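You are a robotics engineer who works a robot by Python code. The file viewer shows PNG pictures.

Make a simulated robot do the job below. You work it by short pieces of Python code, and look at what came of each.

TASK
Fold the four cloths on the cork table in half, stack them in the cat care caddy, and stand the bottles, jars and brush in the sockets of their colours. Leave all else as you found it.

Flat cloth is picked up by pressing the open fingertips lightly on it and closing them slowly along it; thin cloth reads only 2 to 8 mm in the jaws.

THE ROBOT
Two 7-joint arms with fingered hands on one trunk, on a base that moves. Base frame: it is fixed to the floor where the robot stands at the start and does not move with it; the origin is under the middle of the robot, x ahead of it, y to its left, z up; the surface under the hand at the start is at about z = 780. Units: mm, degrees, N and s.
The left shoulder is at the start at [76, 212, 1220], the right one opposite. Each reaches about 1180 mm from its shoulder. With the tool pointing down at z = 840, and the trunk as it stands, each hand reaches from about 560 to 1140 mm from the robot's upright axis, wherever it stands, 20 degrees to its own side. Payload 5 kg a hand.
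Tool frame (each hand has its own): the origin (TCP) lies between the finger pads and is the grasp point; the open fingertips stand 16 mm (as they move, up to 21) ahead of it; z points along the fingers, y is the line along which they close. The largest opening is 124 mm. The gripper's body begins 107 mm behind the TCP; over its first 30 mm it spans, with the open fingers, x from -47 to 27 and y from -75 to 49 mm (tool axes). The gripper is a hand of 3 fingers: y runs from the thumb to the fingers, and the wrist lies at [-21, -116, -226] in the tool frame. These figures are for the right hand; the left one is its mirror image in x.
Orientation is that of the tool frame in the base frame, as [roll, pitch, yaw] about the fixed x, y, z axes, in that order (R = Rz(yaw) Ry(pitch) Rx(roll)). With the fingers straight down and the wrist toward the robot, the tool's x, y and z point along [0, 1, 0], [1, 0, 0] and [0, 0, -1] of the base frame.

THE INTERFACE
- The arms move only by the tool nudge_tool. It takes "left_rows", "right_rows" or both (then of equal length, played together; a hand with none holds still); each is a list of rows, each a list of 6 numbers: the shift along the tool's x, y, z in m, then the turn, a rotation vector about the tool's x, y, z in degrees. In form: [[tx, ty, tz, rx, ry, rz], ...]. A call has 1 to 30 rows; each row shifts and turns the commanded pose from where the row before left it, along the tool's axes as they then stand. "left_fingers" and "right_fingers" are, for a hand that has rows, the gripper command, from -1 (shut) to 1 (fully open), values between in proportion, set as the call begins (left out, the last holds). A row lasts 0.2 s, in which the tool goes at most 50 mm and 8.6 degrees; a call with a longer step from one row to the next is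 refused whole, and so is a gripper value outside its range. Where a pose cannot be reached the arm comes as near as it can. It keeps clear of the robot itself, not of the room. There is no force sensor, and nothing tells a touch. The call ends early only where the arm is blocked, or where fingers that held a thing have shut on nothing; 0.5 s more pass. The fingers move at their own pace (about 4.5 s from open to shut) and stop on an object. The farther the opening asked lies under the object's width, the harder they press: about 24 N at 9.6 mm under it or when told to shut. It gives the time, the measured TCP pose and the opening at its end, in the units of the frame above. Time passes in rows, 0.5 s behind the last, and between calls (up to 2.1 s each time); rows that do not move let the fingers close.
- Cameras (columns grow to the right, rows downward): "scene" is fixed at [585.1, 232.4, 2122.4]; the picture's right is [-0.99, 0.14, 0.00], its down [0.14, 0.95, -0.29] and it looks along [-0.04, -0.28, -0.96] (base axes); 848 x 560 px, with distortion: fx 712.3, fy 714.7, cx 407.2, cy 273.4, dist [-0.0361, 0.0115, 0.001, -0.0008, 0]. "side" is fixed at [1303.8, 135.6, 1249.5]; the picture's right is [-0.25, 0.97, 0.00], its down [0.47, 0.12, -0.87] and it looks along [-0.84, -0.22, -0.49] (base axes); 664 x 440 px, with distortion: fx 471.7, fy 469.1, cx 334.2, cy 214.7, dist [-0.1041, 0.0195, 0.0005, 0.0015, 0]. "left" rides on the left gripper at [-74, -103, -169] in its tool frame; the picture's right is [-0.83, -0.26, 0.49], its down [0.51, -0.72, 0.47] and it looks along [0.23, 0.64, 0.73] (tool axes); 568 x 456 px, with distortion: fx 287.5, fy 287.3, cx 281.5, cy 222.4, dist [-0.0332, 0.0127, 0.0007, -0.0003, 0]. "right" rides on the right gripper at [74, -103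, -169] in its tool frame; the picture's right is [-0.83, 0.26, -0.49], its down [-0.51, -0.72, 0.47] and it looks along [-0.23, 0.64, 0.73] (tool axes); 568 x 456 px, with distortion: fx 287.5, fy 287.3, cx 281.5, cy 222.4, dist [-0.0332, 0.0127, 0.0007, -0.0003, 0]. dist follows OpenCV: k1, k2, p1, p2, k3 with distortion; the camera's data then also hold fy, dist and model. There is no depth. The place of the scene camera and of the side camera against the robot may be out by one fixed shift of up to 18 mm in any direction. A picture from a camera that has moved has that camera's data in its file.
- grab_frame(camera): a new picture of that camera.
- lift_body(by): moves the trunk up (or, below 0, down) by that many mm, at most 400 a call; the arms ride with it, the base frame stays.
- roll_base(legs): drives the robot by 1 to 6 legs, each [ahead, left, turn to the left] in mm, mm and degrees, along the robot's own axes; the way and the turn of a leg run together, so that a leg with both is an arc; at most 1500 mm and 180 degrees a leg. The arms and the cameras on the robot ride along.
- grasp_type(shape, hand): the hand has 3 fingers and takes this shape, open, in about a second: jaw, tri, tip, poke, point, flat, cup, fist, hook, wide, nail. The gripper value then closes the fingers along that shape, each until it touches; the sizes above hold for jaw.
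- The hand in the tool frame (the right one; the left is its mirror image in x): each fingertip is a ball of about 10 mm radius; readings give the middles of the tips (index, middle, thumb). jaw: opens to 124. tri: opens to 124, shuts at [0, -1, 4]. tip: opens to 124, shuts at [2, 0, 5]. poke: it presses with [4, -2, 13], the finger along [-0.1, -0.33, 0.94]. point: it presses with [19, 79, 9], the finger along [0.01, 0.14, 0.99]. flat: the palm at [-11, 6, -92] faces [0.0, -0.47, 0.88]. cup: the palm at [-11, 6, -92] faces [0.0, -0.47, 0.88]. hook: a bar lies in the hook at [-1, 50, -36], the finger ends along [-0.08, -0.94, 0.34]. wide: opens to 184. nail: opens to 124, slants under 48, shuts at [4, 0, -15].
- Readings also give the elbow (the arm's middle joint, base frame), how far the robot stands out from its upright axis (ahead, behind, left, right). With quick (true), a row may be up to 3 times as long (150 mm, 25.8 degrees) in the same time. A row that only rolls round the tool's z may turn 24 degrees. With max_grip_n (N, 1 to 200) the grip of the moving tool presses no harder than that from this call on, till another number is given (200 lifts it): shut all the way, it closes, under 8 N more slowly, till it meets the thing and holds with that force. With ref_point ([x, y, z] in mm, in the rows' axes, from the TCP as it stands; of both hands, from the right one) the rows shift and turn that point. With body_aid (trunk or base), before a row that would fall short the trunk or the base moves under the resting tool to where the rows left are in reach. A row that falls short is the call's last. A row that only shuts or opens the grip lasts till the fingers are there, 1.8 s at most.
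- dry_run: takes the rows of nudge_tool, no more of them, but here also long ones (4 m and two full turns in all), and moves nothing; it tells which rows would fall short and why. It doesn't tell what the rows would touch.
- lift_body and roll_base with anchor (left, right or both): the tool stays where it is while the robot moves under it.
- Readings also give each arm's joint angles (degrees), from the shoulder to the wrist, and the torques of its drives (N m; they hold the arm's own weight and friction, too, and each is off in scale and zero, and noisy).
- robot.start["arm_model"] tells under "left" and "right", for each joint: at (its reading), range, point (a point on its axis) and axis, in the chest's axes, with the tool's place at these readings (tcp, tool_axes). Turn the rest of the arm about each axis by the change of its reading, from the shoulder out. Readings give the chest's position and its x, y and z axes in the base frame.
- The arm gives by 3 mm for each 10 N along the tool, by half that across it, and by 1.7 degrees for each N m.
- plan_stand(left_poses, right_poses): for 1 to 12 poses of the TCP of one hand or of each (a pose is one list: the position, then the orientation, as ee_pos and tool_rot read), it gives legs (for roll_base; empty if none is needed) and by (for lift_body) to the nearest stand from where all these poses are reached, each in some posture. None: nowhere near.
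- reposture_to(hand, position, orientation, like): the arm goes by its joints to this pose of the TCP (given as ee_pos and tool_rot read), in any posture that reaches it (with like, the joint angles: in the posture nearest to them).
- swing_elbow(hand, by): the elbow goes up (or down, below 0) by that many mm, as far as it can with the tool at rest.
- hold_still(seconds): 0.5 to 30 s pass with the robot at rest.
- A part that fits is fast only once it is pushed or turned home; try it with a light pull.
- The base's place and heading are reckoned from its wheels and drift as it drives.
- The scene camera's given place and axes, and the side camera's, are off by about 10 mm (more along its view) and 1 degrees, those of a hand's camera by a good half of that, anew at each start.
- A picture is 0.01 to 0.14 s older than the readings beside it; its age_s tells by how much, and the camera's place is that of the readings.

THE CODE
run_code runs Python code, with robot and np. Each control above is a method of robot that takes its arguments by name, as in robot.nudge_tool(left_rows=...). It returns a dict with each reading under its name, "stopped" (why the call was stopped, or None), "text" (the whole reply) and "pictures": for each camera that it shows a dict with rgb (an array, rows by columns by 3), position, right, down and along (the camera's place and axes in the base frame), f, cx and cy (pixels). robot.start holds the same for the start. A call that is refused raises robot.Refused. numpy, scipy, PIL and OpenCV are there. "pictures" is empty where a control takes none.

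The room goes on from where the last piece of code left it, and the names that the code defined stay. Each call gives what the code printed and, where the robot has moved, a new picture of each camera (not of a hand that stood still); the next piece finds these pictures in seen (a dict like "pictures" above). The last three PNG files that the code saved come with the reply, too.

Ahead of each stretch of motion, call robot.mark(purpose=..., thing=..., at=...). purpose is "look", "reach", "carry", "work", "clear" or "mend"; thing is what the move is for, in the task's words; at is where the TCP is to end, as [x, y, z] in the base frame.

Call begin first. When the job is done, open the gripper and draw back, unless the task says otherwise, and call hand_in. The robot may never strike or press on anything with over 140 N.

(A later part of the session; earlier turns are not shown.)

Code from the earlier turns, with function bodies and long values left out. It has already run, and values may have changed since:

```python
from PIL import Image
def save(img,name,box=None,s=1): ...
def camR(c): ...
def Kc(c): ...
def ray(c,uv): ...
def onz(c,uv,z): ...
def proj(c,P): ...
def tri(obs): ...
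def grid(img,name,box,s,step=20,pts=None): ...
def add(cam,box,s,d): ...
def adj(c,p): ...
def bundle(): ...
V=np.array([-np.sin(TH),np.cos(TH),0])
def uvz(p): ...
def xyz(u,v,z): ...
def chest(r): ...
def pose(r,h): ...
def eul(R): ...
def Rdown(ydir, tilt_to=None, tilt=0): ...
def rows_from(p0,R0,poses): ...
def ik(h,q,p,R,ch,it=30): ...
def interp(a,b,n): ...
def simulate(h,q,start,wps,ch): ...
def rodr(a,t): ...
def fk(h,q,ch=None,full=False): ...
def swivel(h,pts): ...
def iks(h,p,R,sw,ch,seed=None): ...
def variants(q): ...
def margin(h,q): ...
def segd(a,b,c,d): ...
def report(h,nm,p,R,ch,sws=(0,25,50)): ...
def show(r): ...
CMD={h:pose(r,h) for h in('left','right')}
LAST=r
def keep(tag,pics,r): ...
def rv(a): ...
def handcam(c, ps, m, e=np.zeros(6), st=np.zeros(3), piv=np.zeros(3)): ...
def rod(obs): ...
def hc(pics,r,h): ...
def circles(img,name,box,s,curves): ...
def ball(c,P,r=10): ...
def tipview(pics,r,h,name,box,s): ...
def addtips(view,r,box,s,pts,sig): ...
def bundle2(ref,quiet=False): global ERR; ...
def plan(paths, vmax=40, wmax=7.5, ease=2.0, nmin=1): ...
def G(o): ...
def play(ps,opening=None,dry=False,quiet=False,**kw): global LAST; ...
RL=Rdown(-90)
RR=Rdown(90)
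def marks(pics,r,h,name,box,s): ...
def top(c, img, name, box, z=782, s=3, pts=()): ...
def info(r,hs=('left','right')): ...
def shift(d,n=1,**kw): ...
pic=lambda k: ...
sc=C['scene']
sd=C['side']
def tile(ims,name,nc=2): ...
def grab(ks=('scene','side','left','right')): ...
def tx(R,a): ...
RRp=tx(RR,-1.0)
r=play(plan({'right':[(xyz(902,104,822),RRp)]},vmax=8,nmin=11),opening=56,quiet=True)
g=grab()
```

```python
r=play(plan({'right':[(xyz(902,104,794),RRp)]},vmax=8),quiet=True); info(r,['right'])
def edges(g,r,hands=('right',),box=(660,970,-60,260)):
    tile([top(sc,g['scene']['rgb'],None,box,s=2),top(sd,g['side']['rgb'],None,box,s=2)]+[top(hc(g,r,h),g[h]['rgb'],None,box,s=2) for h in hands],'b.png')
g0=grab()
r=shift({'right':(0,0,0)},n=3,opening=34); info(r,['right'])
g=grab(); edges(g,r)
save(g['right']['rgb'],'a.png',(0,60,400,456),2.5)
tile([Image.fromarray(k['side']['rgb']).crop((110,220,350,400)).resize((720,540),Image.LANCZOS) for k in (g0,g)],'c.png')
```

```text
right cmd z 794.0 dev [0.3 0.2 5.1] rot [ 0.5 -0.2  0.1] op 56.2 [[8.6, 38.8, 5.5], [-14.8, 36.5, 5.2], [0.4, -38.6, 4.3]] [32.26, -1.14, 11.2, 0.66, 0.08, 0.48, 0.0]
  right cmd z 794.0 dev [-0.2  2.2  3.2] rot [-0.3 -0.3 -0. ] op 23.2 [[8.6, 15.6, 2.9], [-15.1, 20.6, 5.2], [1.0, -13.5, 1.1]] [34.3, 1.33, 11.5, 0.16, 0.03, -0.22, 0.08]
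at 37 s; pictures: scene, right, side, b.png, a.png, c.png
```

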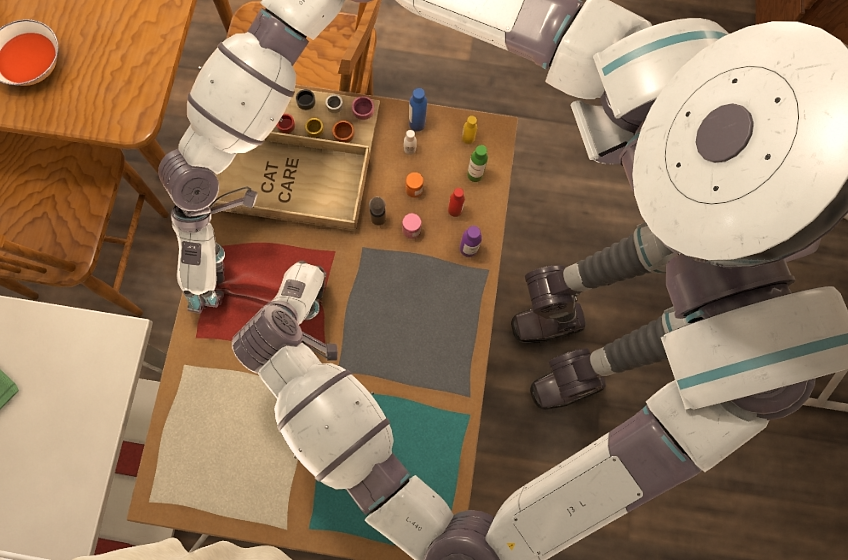

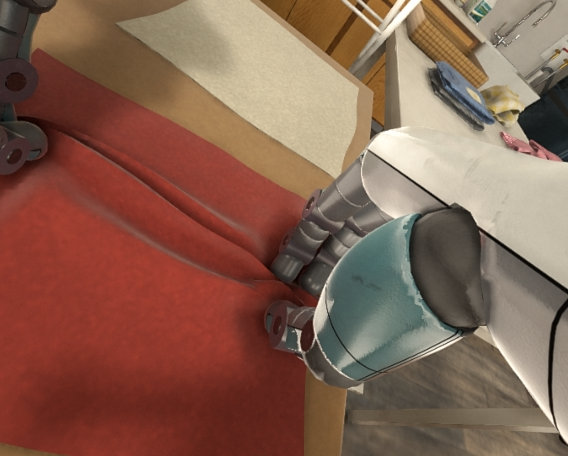

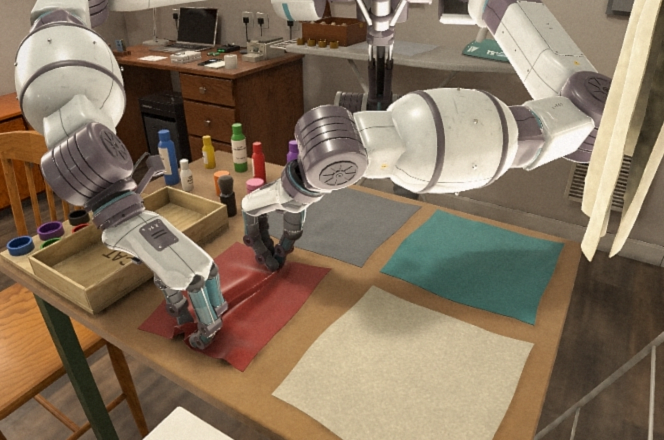

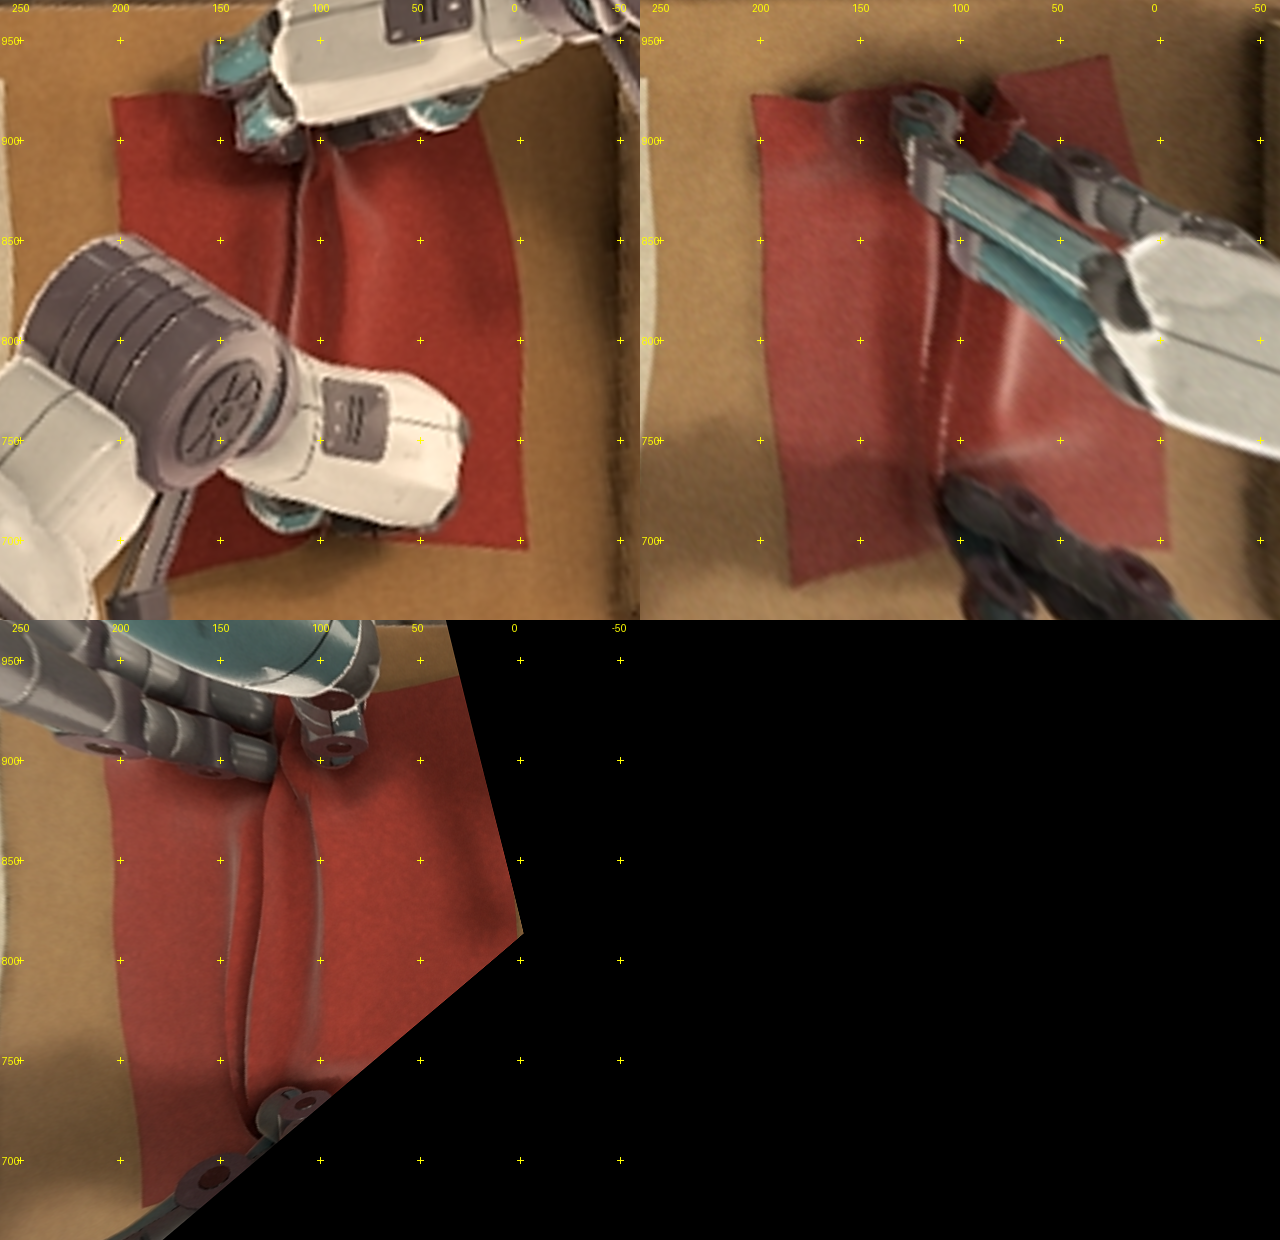

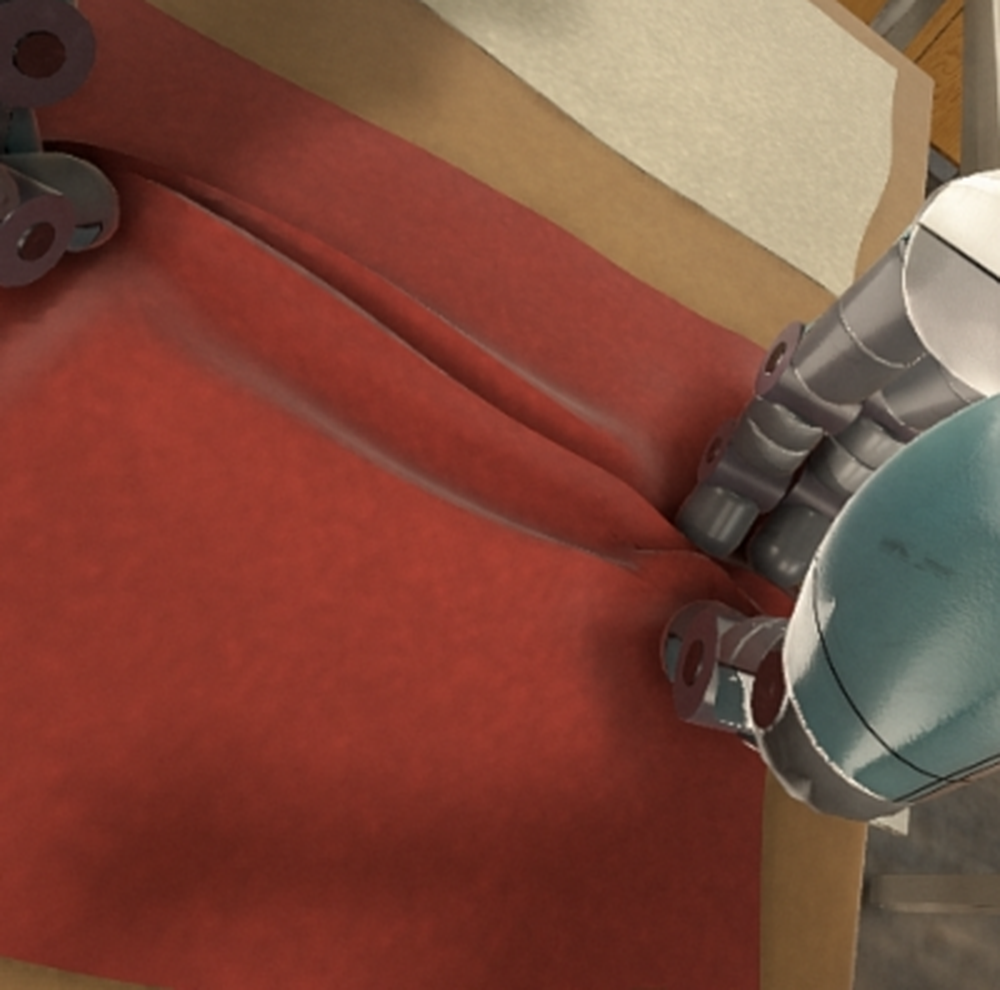

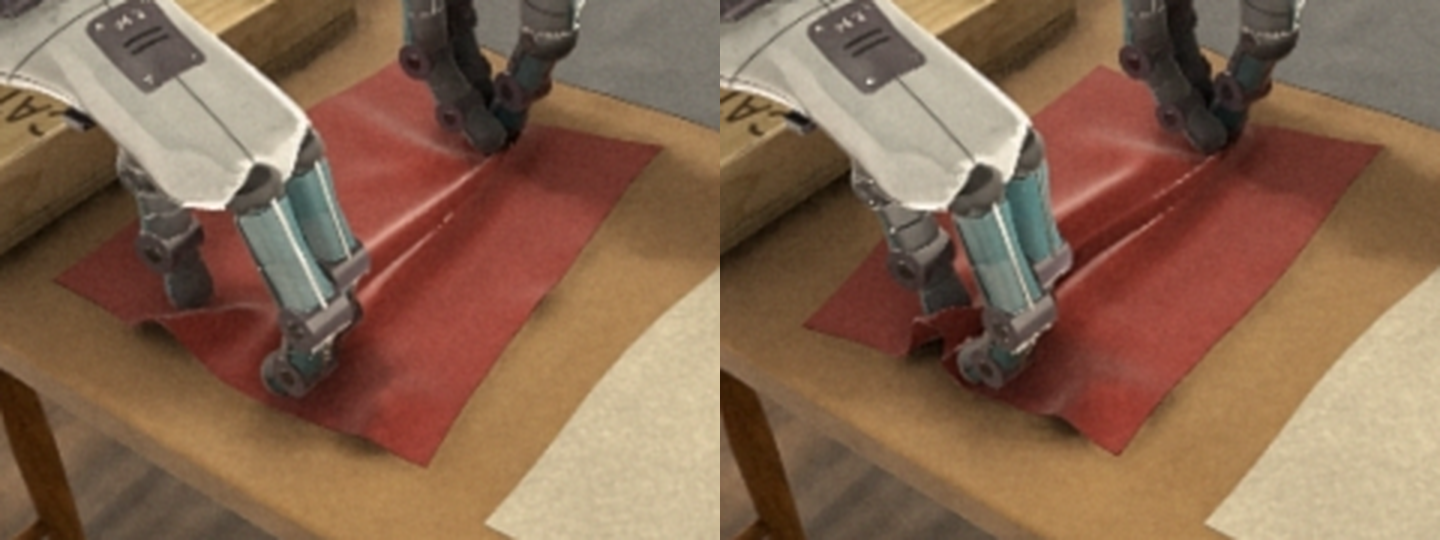

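```python
robot.mark(purpose='work',thing='red cloth',at=xyz(902,104,797).tolist())
try:
    r=shift({'right':(0,0,1.5)},n=5,opening=0)
except RuntimeError as e: print(e)
r=LAST; info(r)
g=grab(); edges(g,r)
save(g['right']['rgb'],'a.png',(0,60,400,456),2.5)
save(g['side']['rgb'],'c.png',(110,200,380,400),4)
```

```text
left cmd z 798.1 dev [-0.2  0.  -0.1] rot [0. 0. 0.] op 1.1 [[-8.5, 18.7, 2.4], [14.7, -1.7, 4.0], [-4.5, 0.1, 0.7]] [24.5, -6.11, 19.77, 5.8, 0.52, 0.27, 0.76]
  right cmd z 795.5 dev [0.5 0.8 2.2] rot [-0.2 -0.1 -0. ] op 7.6 [[9.0, 11.5, 4.1], [-15.1, 10.8, 3.1], [1.0, -9.5, 2.4]] [35.16, -0.05, 12.59, 0.76, 0.29, 0.27, 0.12]
at 39 s; pictures: scene, right, side, b.png, a.png, c.png
```

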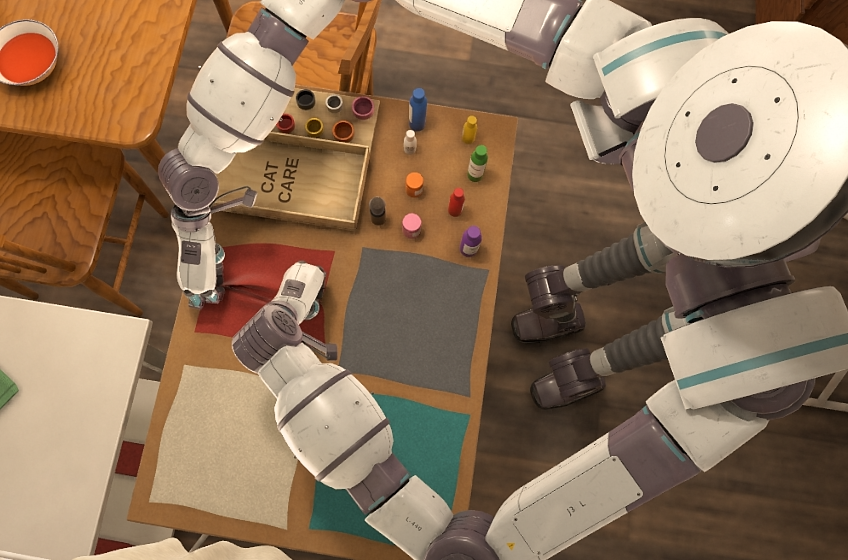

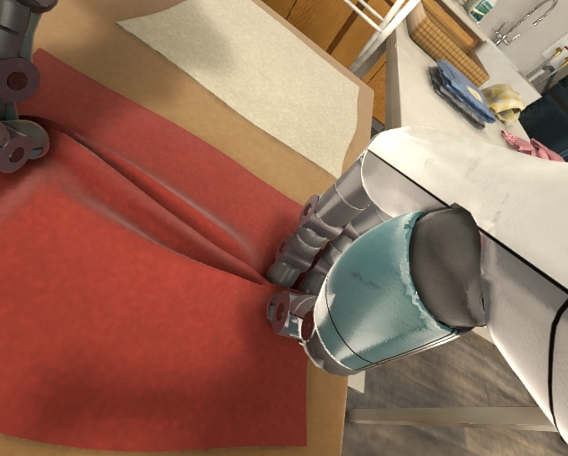

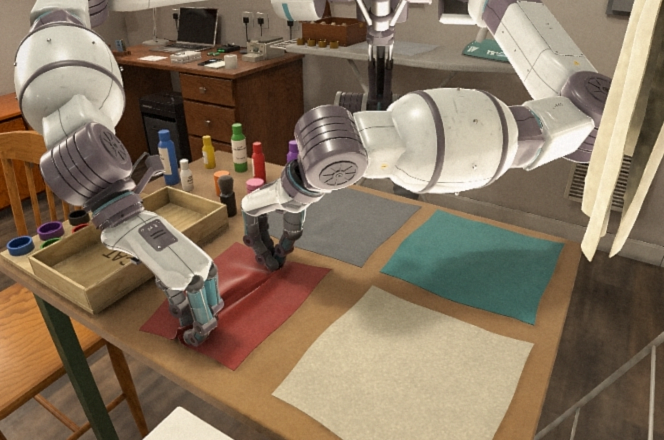

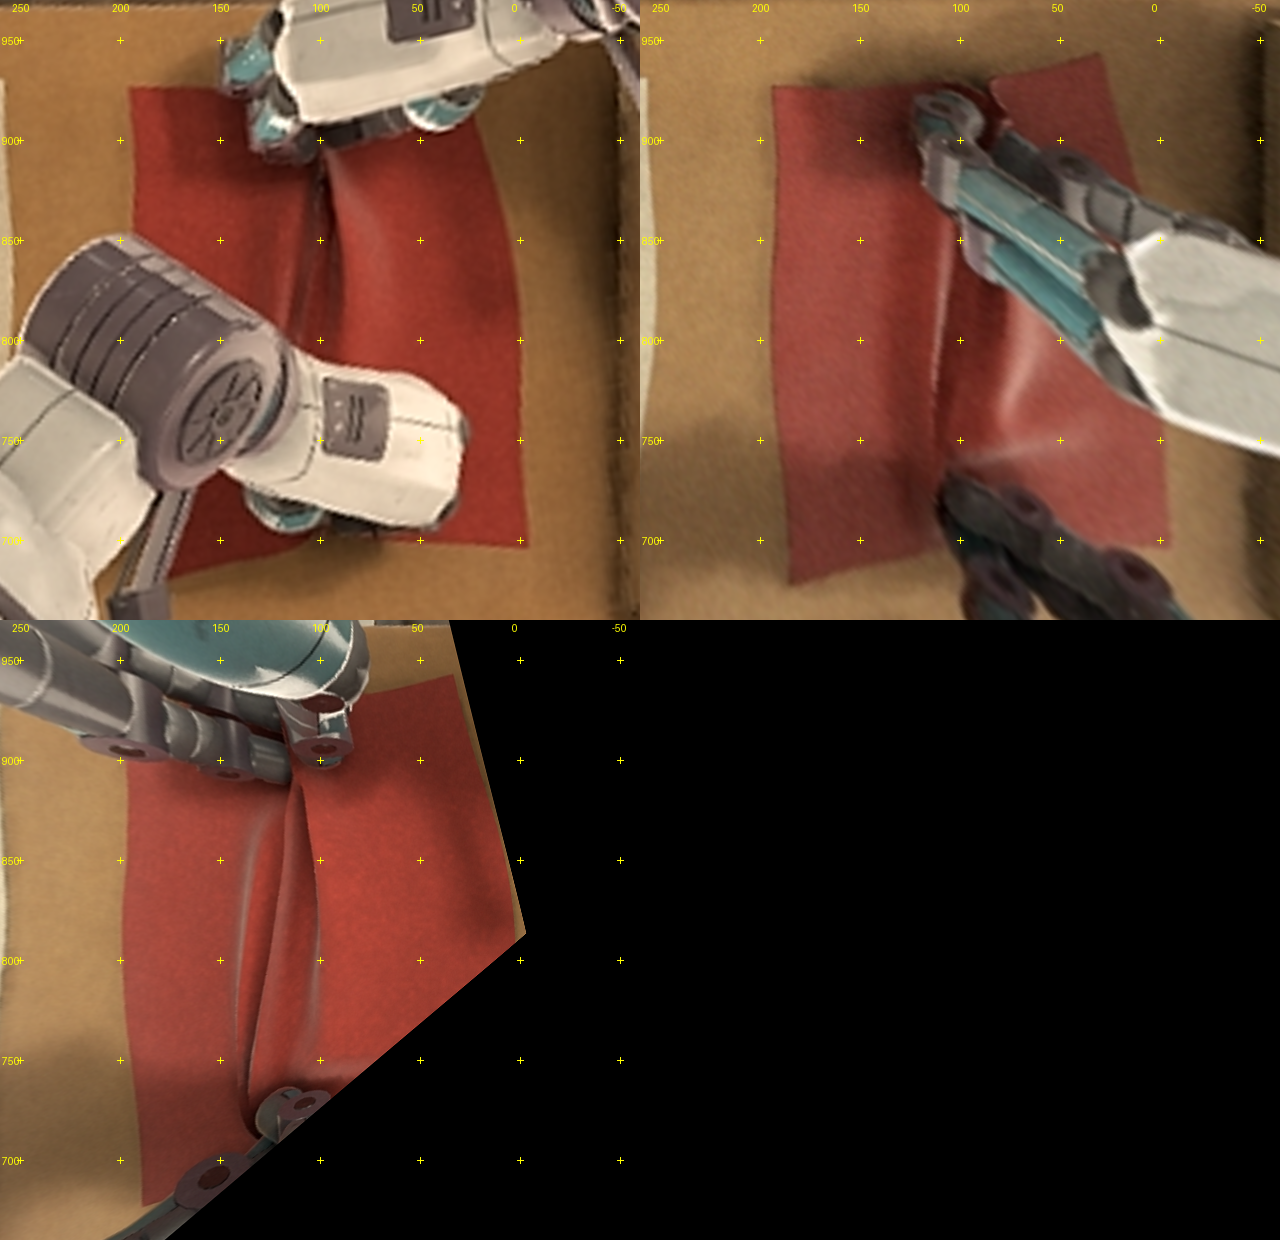

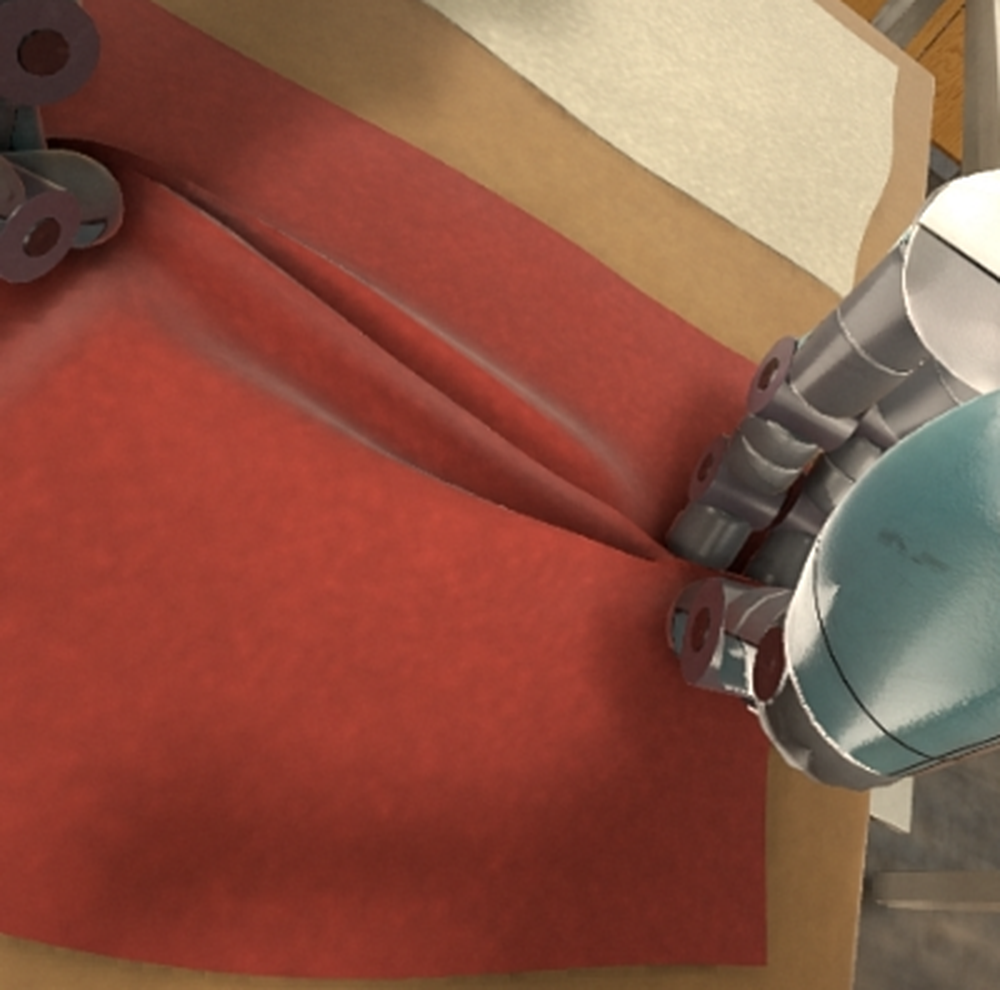

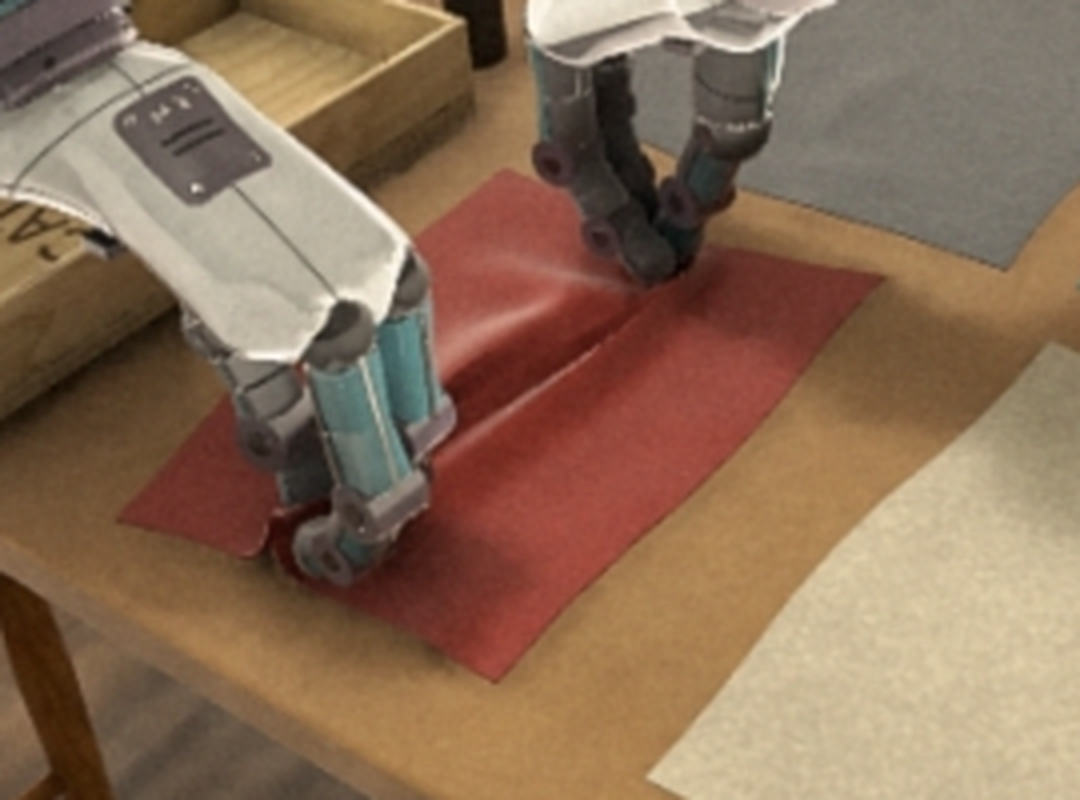

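```python
robot.mark(purpose='work',thing='red cloth',at=xyz(716,100,925).tolist())
r=play(plan({'left':[(xyz(716,106,925),RL)],'right':[(xyz(905,100,927),RR)]},vmax=18,ease=3)); info(r)
g=grab()
save(g['right']['rgb'],'a.png',(0,0,400,456),2.5); save(g['left']['rgb'],'b.png',(0,130,568,456),2.2)
save(g['side']['rgb'],'c.png',(90,130,380,400),4)
```

```text
t 41.4 stopped None base [74.5, -57.1, 6.2] chest [130.7, -48.1, 1229.5]
  left [717.4 105.7 923.9] dev [ 1.4 -0.3 -1.1] [-0.3  0.2 -0.2] open 1.5 q [98, 23, -72, 96, 98, -75, -46] elb [ 406.  506. 1073.]
  right [903.9 101.2 926.2] dev [-1.1  1.2 -0.8] [-0.2 -0.3 -0.1] open 4.2 q [131, 48, -117, 88, 125, -42, -45] elb [ 684. -365. 1277.]
  left cmd z 925.0 dev [ 1.4 -0.3 -1.1] rot [-0.3  0.2 -0.2] op 1.5 [[-8.3, 19.7, 2.6], [14.7, -4.9, 1.2], [-3.3, 1.1, 1.5]] [26.5, -5.7, 21.36, 4.13, 1.39, -0.11, 0.94]
  right cmd z 927.0 dev [-1.1  1.2 -0.8] rot [-0.2 -0.3 -0.1] op 4.2 [[8.6, 11.1, 4.9], [-15.5, 8.7, 3.8], [1.0, -9.6, 2.6]] [38.61, -3.79, 16.34, -2.69, 0.35, 1.07, 0.08]
at 42 s; pictures: scene, right, left, side, a.png, b.png, c.png
```

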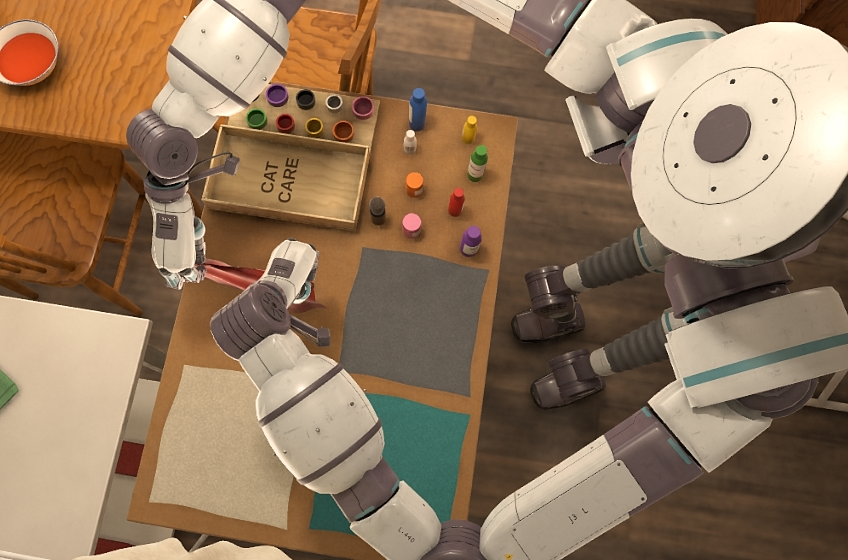

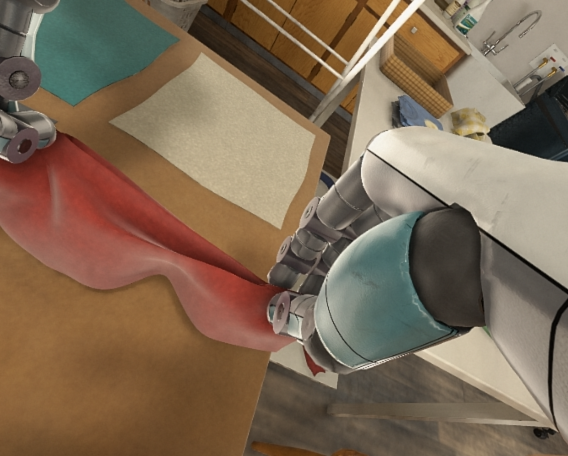

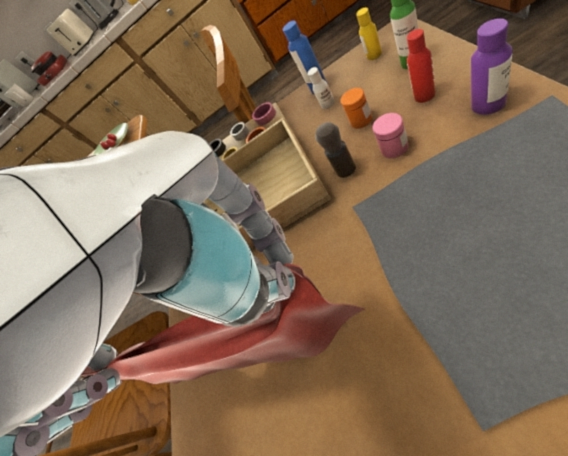

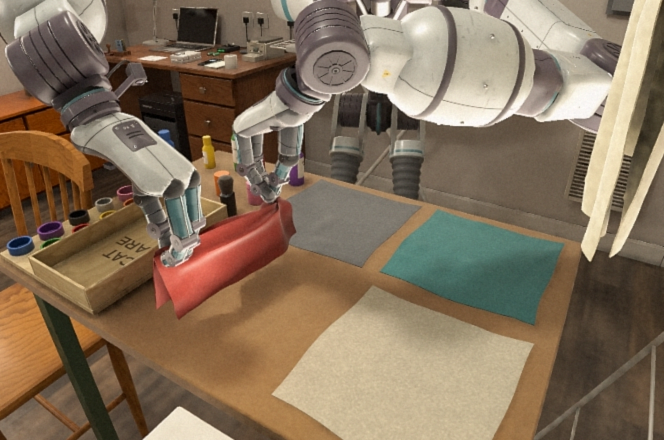

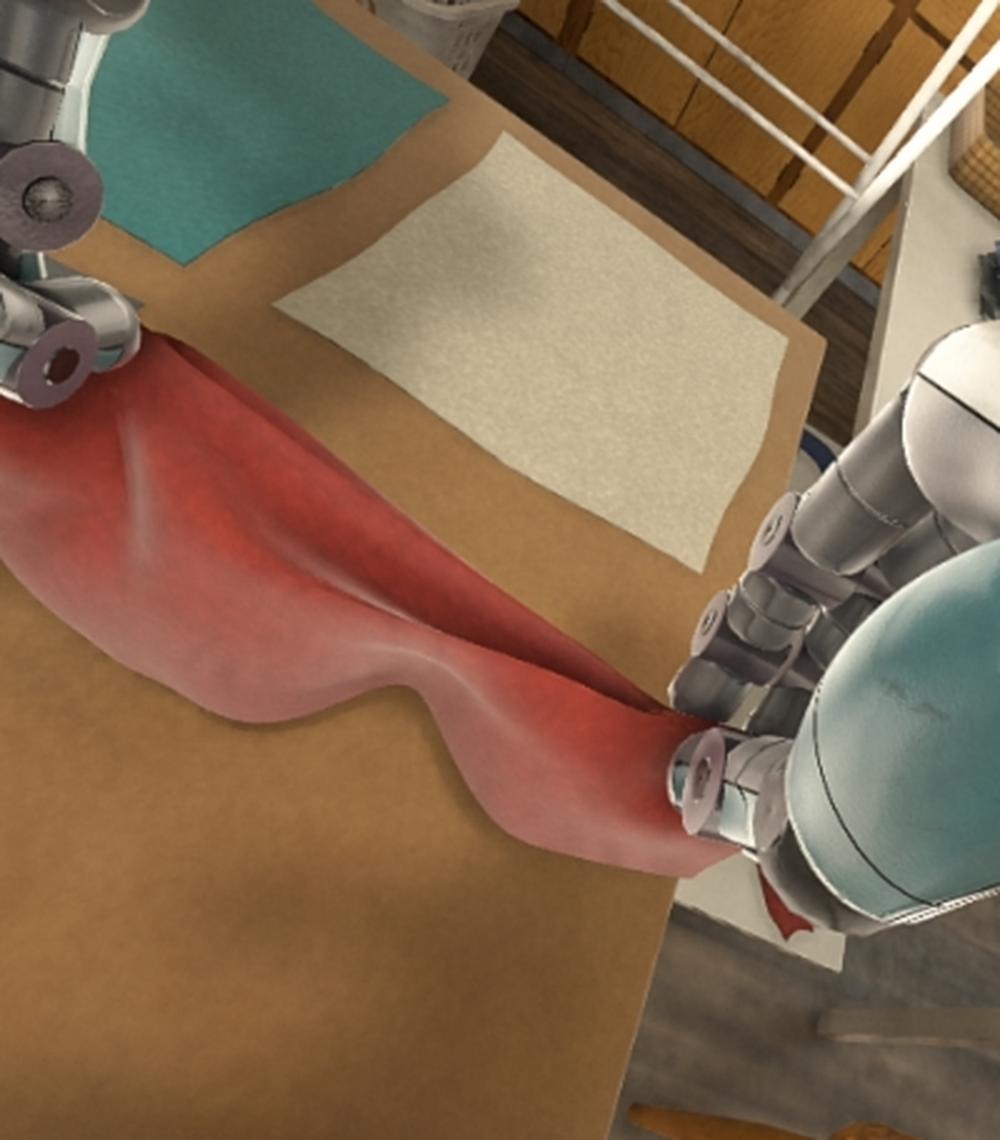

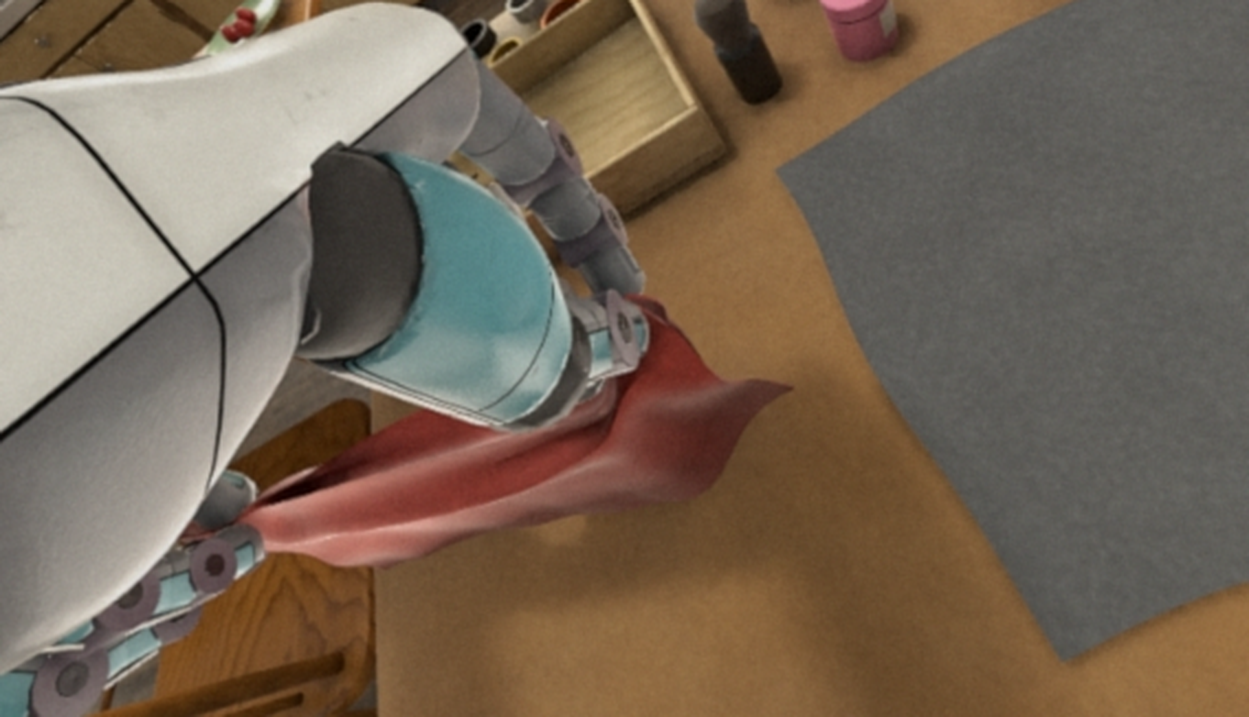

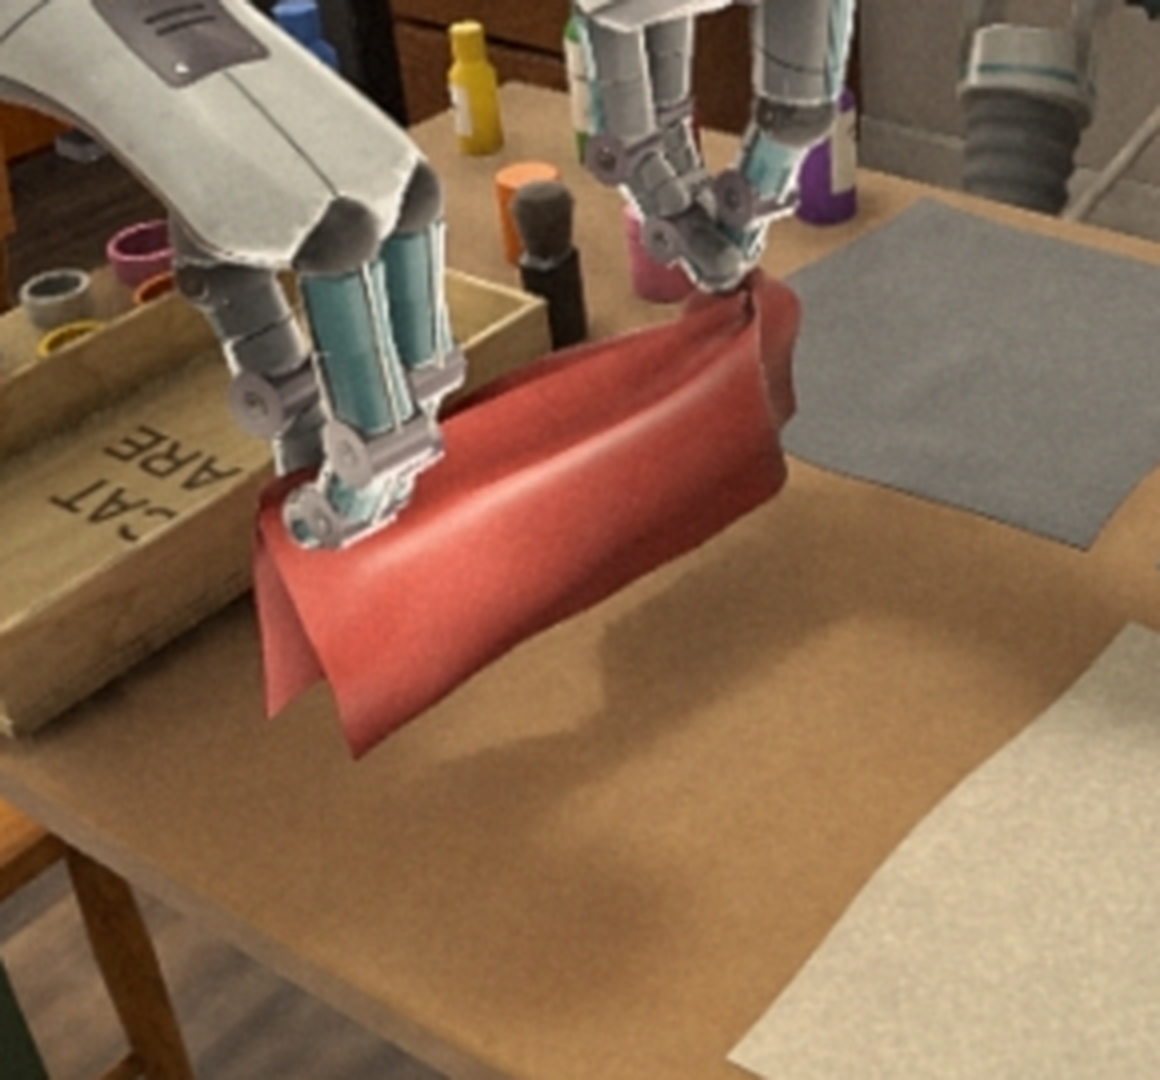

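```python
def both(uL,uR,v,z,tl=0,tr=None,dirn=V,dv=(3,0),dz=(-1,2)):
    tr=tl if tr is None else tr
    return (xyz(uL,v+dv[0],z+dz[0]),Rdown(-90,dirn,tl)),(xyz(uR,v+dv[1],z+dz[1]),Rdown(90,dirn,tr))
def two(ws): return {'left':[w[0] for w in ws],'right':[w[1] for w in ws]}
ps=plan(two([both(718,907,20,922,5),both(718,907,-55,910,14),both(718,907,-105,885,22),both(718,907,-140,860,28,24)]),vmax=22,ease=3)
if play(ps,dry=True):
    robot.mark(purpose='carry',thing='red cloth',at=xyz(718,-140,860).tolist())
    r=play(ps); info(r)
def look(r,box=(640,980,-260,20),z=797):
    g=grab()
    tile([Image.fromarray(g['right']['rgb']).resize((852,684),Image.LANCZOS),Image.fromarray(g['left']['rgb']).resize((852,684),Image.LANCZOS)],'a.png')
    tile([top(sc,g['scene']['rgb'],None,box,z=z,s=2.2),Image.fromarray(g['side']['rgb']).crop((10,140,260,330)).resize((1000,760),Image.LANCZOS)],'b.png')
    return g
g=look(r)
```

```text
dry 15 every row is in reach
t 46.4 stopped None base [74.5, -57.1, 6.2] chest [130.7, -48.3, 1230.6]
  left [ 719.5 -136.4  858.3] dev [ 1.5  0.6 -0.7] [0.1 0.4 0.1] open 1.5 q [106, -11, -90, 79, 81, -82, -23] elb [ 537.  253. 1121.]
  right [ 907.1 -139.2  860. ] dev [ 0.1  0.8 -2. ] [ 0.1  0.  -0.1] open 3.0 q [99, 73, -89, 84, 153, -52, -91] elb [ 564. -543. 1163.]
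  left cmd z 859.0 dev [ 1.5  0.6 -0.7] rot [0.1 0.4 0.1] op 1.5 [[-8.3, 19.7, 2.6], [14.7, -4.9, 1.2], [-3.3, 1.1, 1.5]] [24.08, -12.54, 20.84, 2.6, 0.41, -0.12, 0.87]
  right cmd z 862.0 dev [ 0.1  0.8 -2. ] rot [ 0.1  0.  -0.1] op 3.0 [[8.6, 11.1, 4.9], [-15.2, 7.9, 4.7], [1.6, -9.2, 1.5]] [26.72, 12.94, 16.61, 2.35, 1.4, 0.37, 0.19]
at 47 s; pictures: scene, right, left, side, a.png, b.png
```

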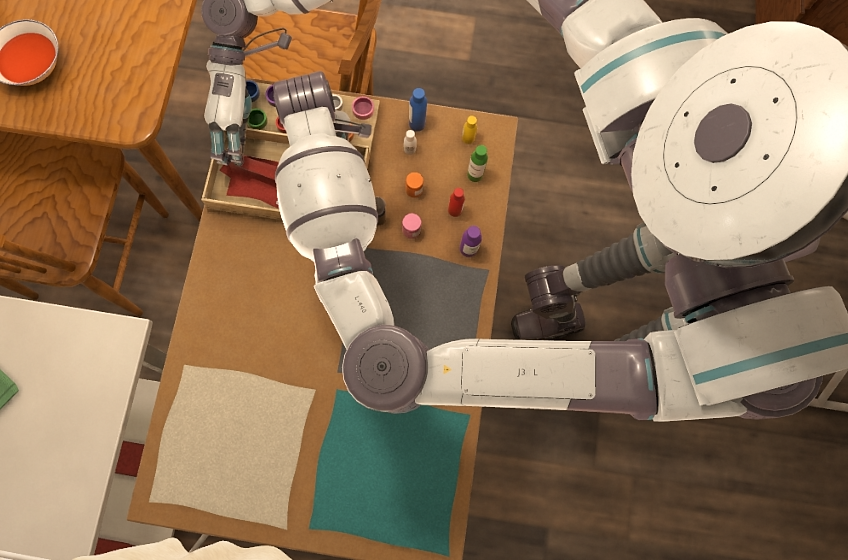

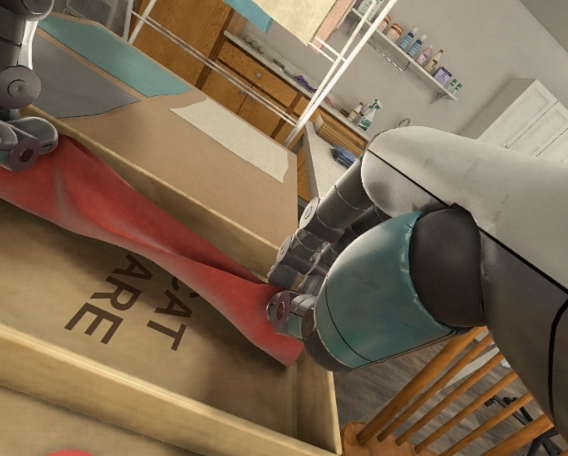

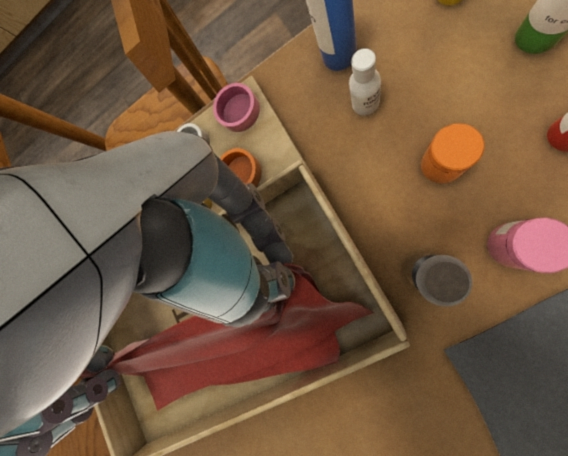

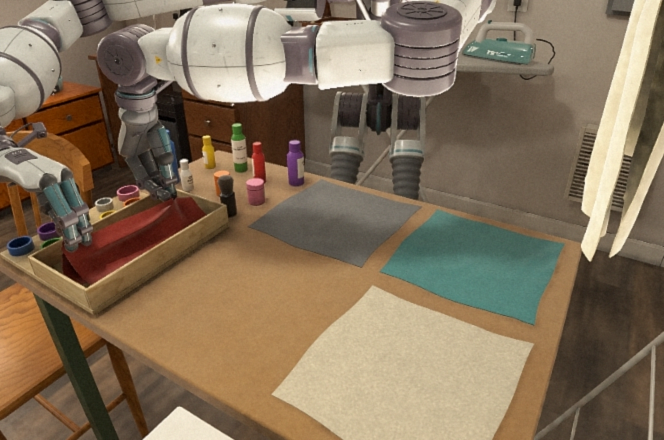

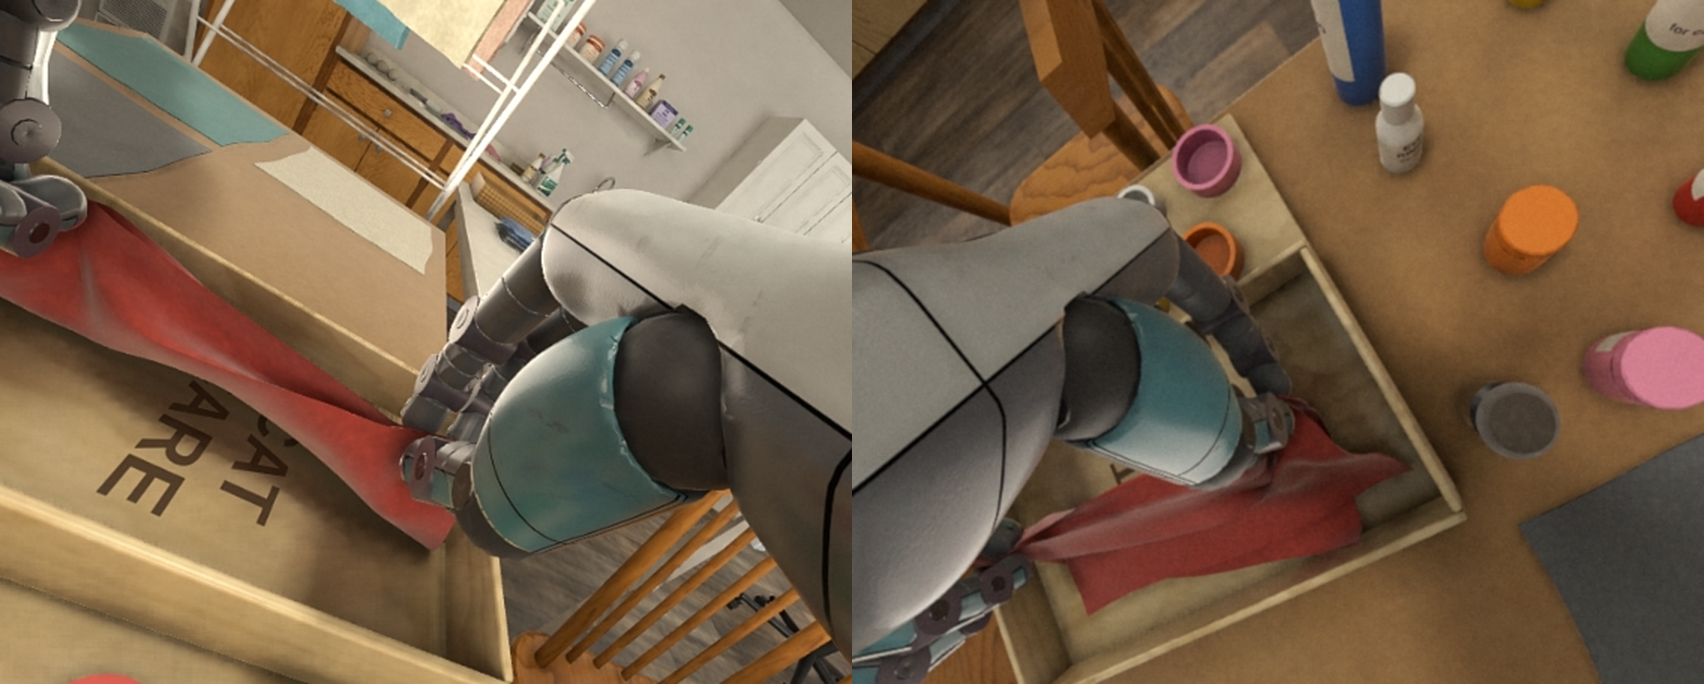

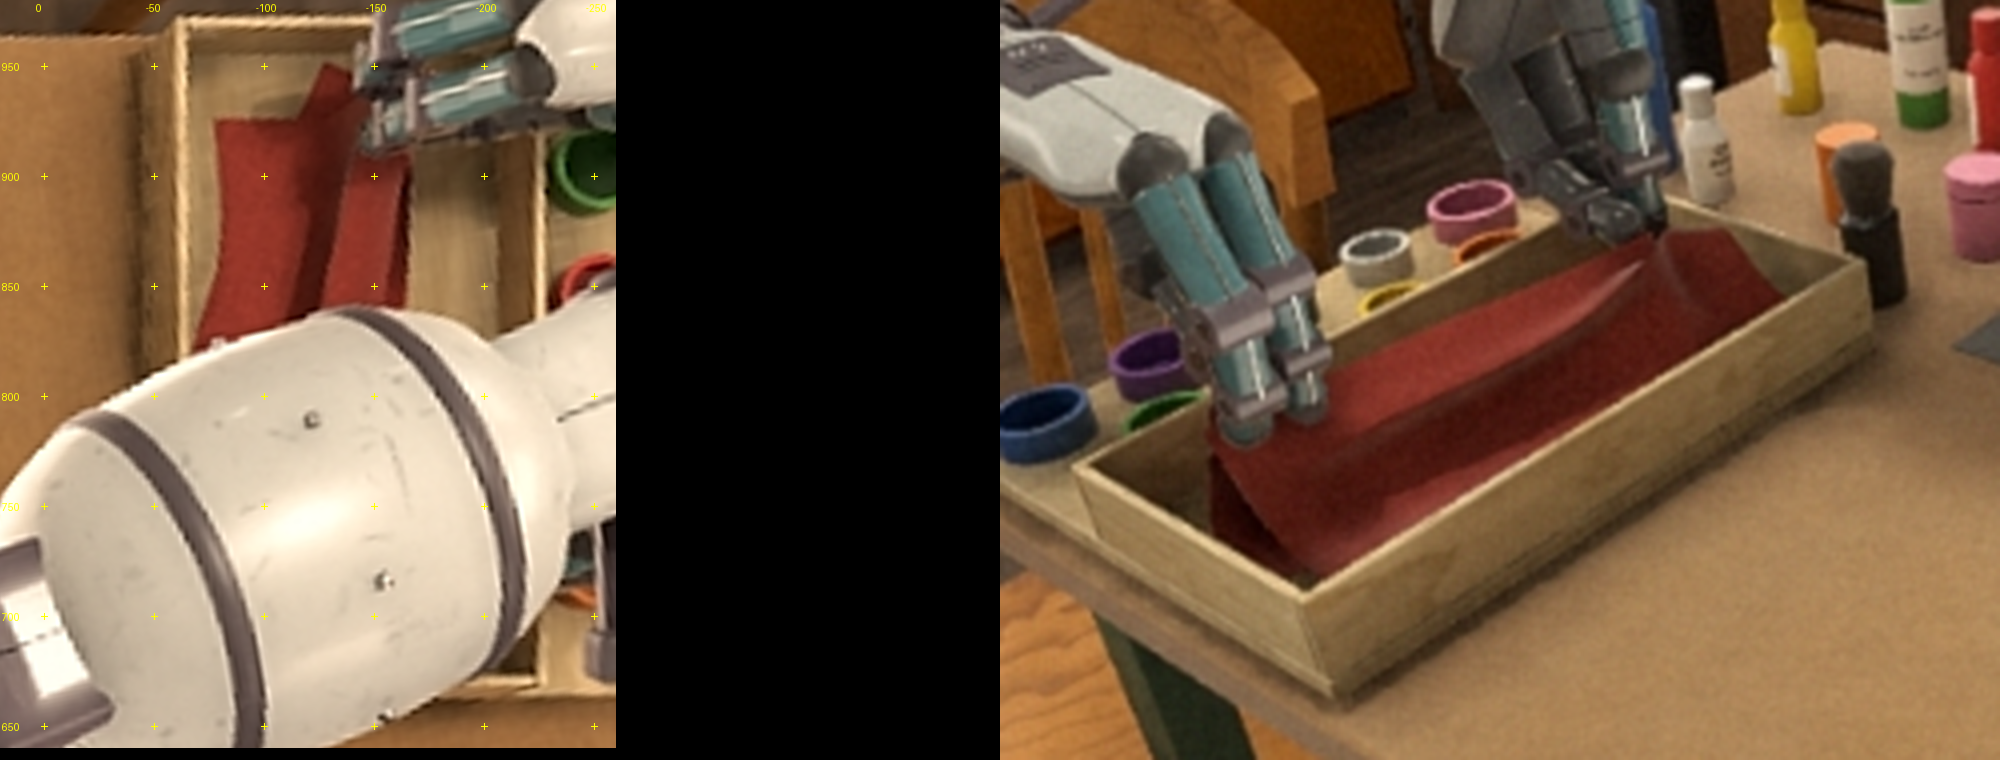

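```python
robot.mark(purpose='carry',thing='red cloth',at=xyz(718,-162,838).tolist())
r=play(plan(two([both(717,908,-164,837,25,22)]),vmax=10),quiet=True); info(r)
g=look(r); import shutil; shutil.copy('b.png','c.png')
robot.mark(purpose='clear',thing='red cloth',at=xyz(718,-175,880).tolist())
r=shift({'left':(0,2,3),'right':(0,2,3)},n=5,opening=24); info(r)
g=look(r)
```

```text
left cmd z 836.0 dev [ 2.1  0.4 -1. ] rot [-0.   0.3 -0. ] op 1.5 [[-8.3, 19.7, 2.6], [14.7, -4.9, 1.2], [-3.3, 1.1, 1.5]] [23.3, -14.17, 21.15, 3.96, 0.78, -0.08, 0.83]
  right cmd z 839.0 dev [ 0.5  0.6 -1.3] rot [-0.4 -0.1 -0.3] op 3.0 [[8.6, 11.1, 4.9], [-15.2, 7.9, 4.7], [1.6, -9.2, 1.5]] [25.56, 13.3, 16.69, 1.21, 1.45, 0.4, 0.05]
  left cmd z 839.0 dev [1.2 2.6 0.4] rot [-0.3  0.3 -0.3] op 22.8 [[-8.3, 21.2, 4.9], [16.9, 23.1, 4.9], [0.3, -23.1, 3.3]] [22.55, -18.23, 21.05, 3.45, 0.71, 1.46, 0.6]
  right cmd z 842.0 dev [ 0.8  1.2 -2.1] rot [-0.3 -0.2 -0.3] op 22.0 [[8.2, 20.1, 5.3], [-14.6, 21.5, 4.4], [0.1, -23.5, 3.7]] [24.95, 13.92, 16.26, 3.03, 1.42, -0.3, 0.27]
at 51 s; pictures: scene, right, left, side, c.png, a.png, b.png
```

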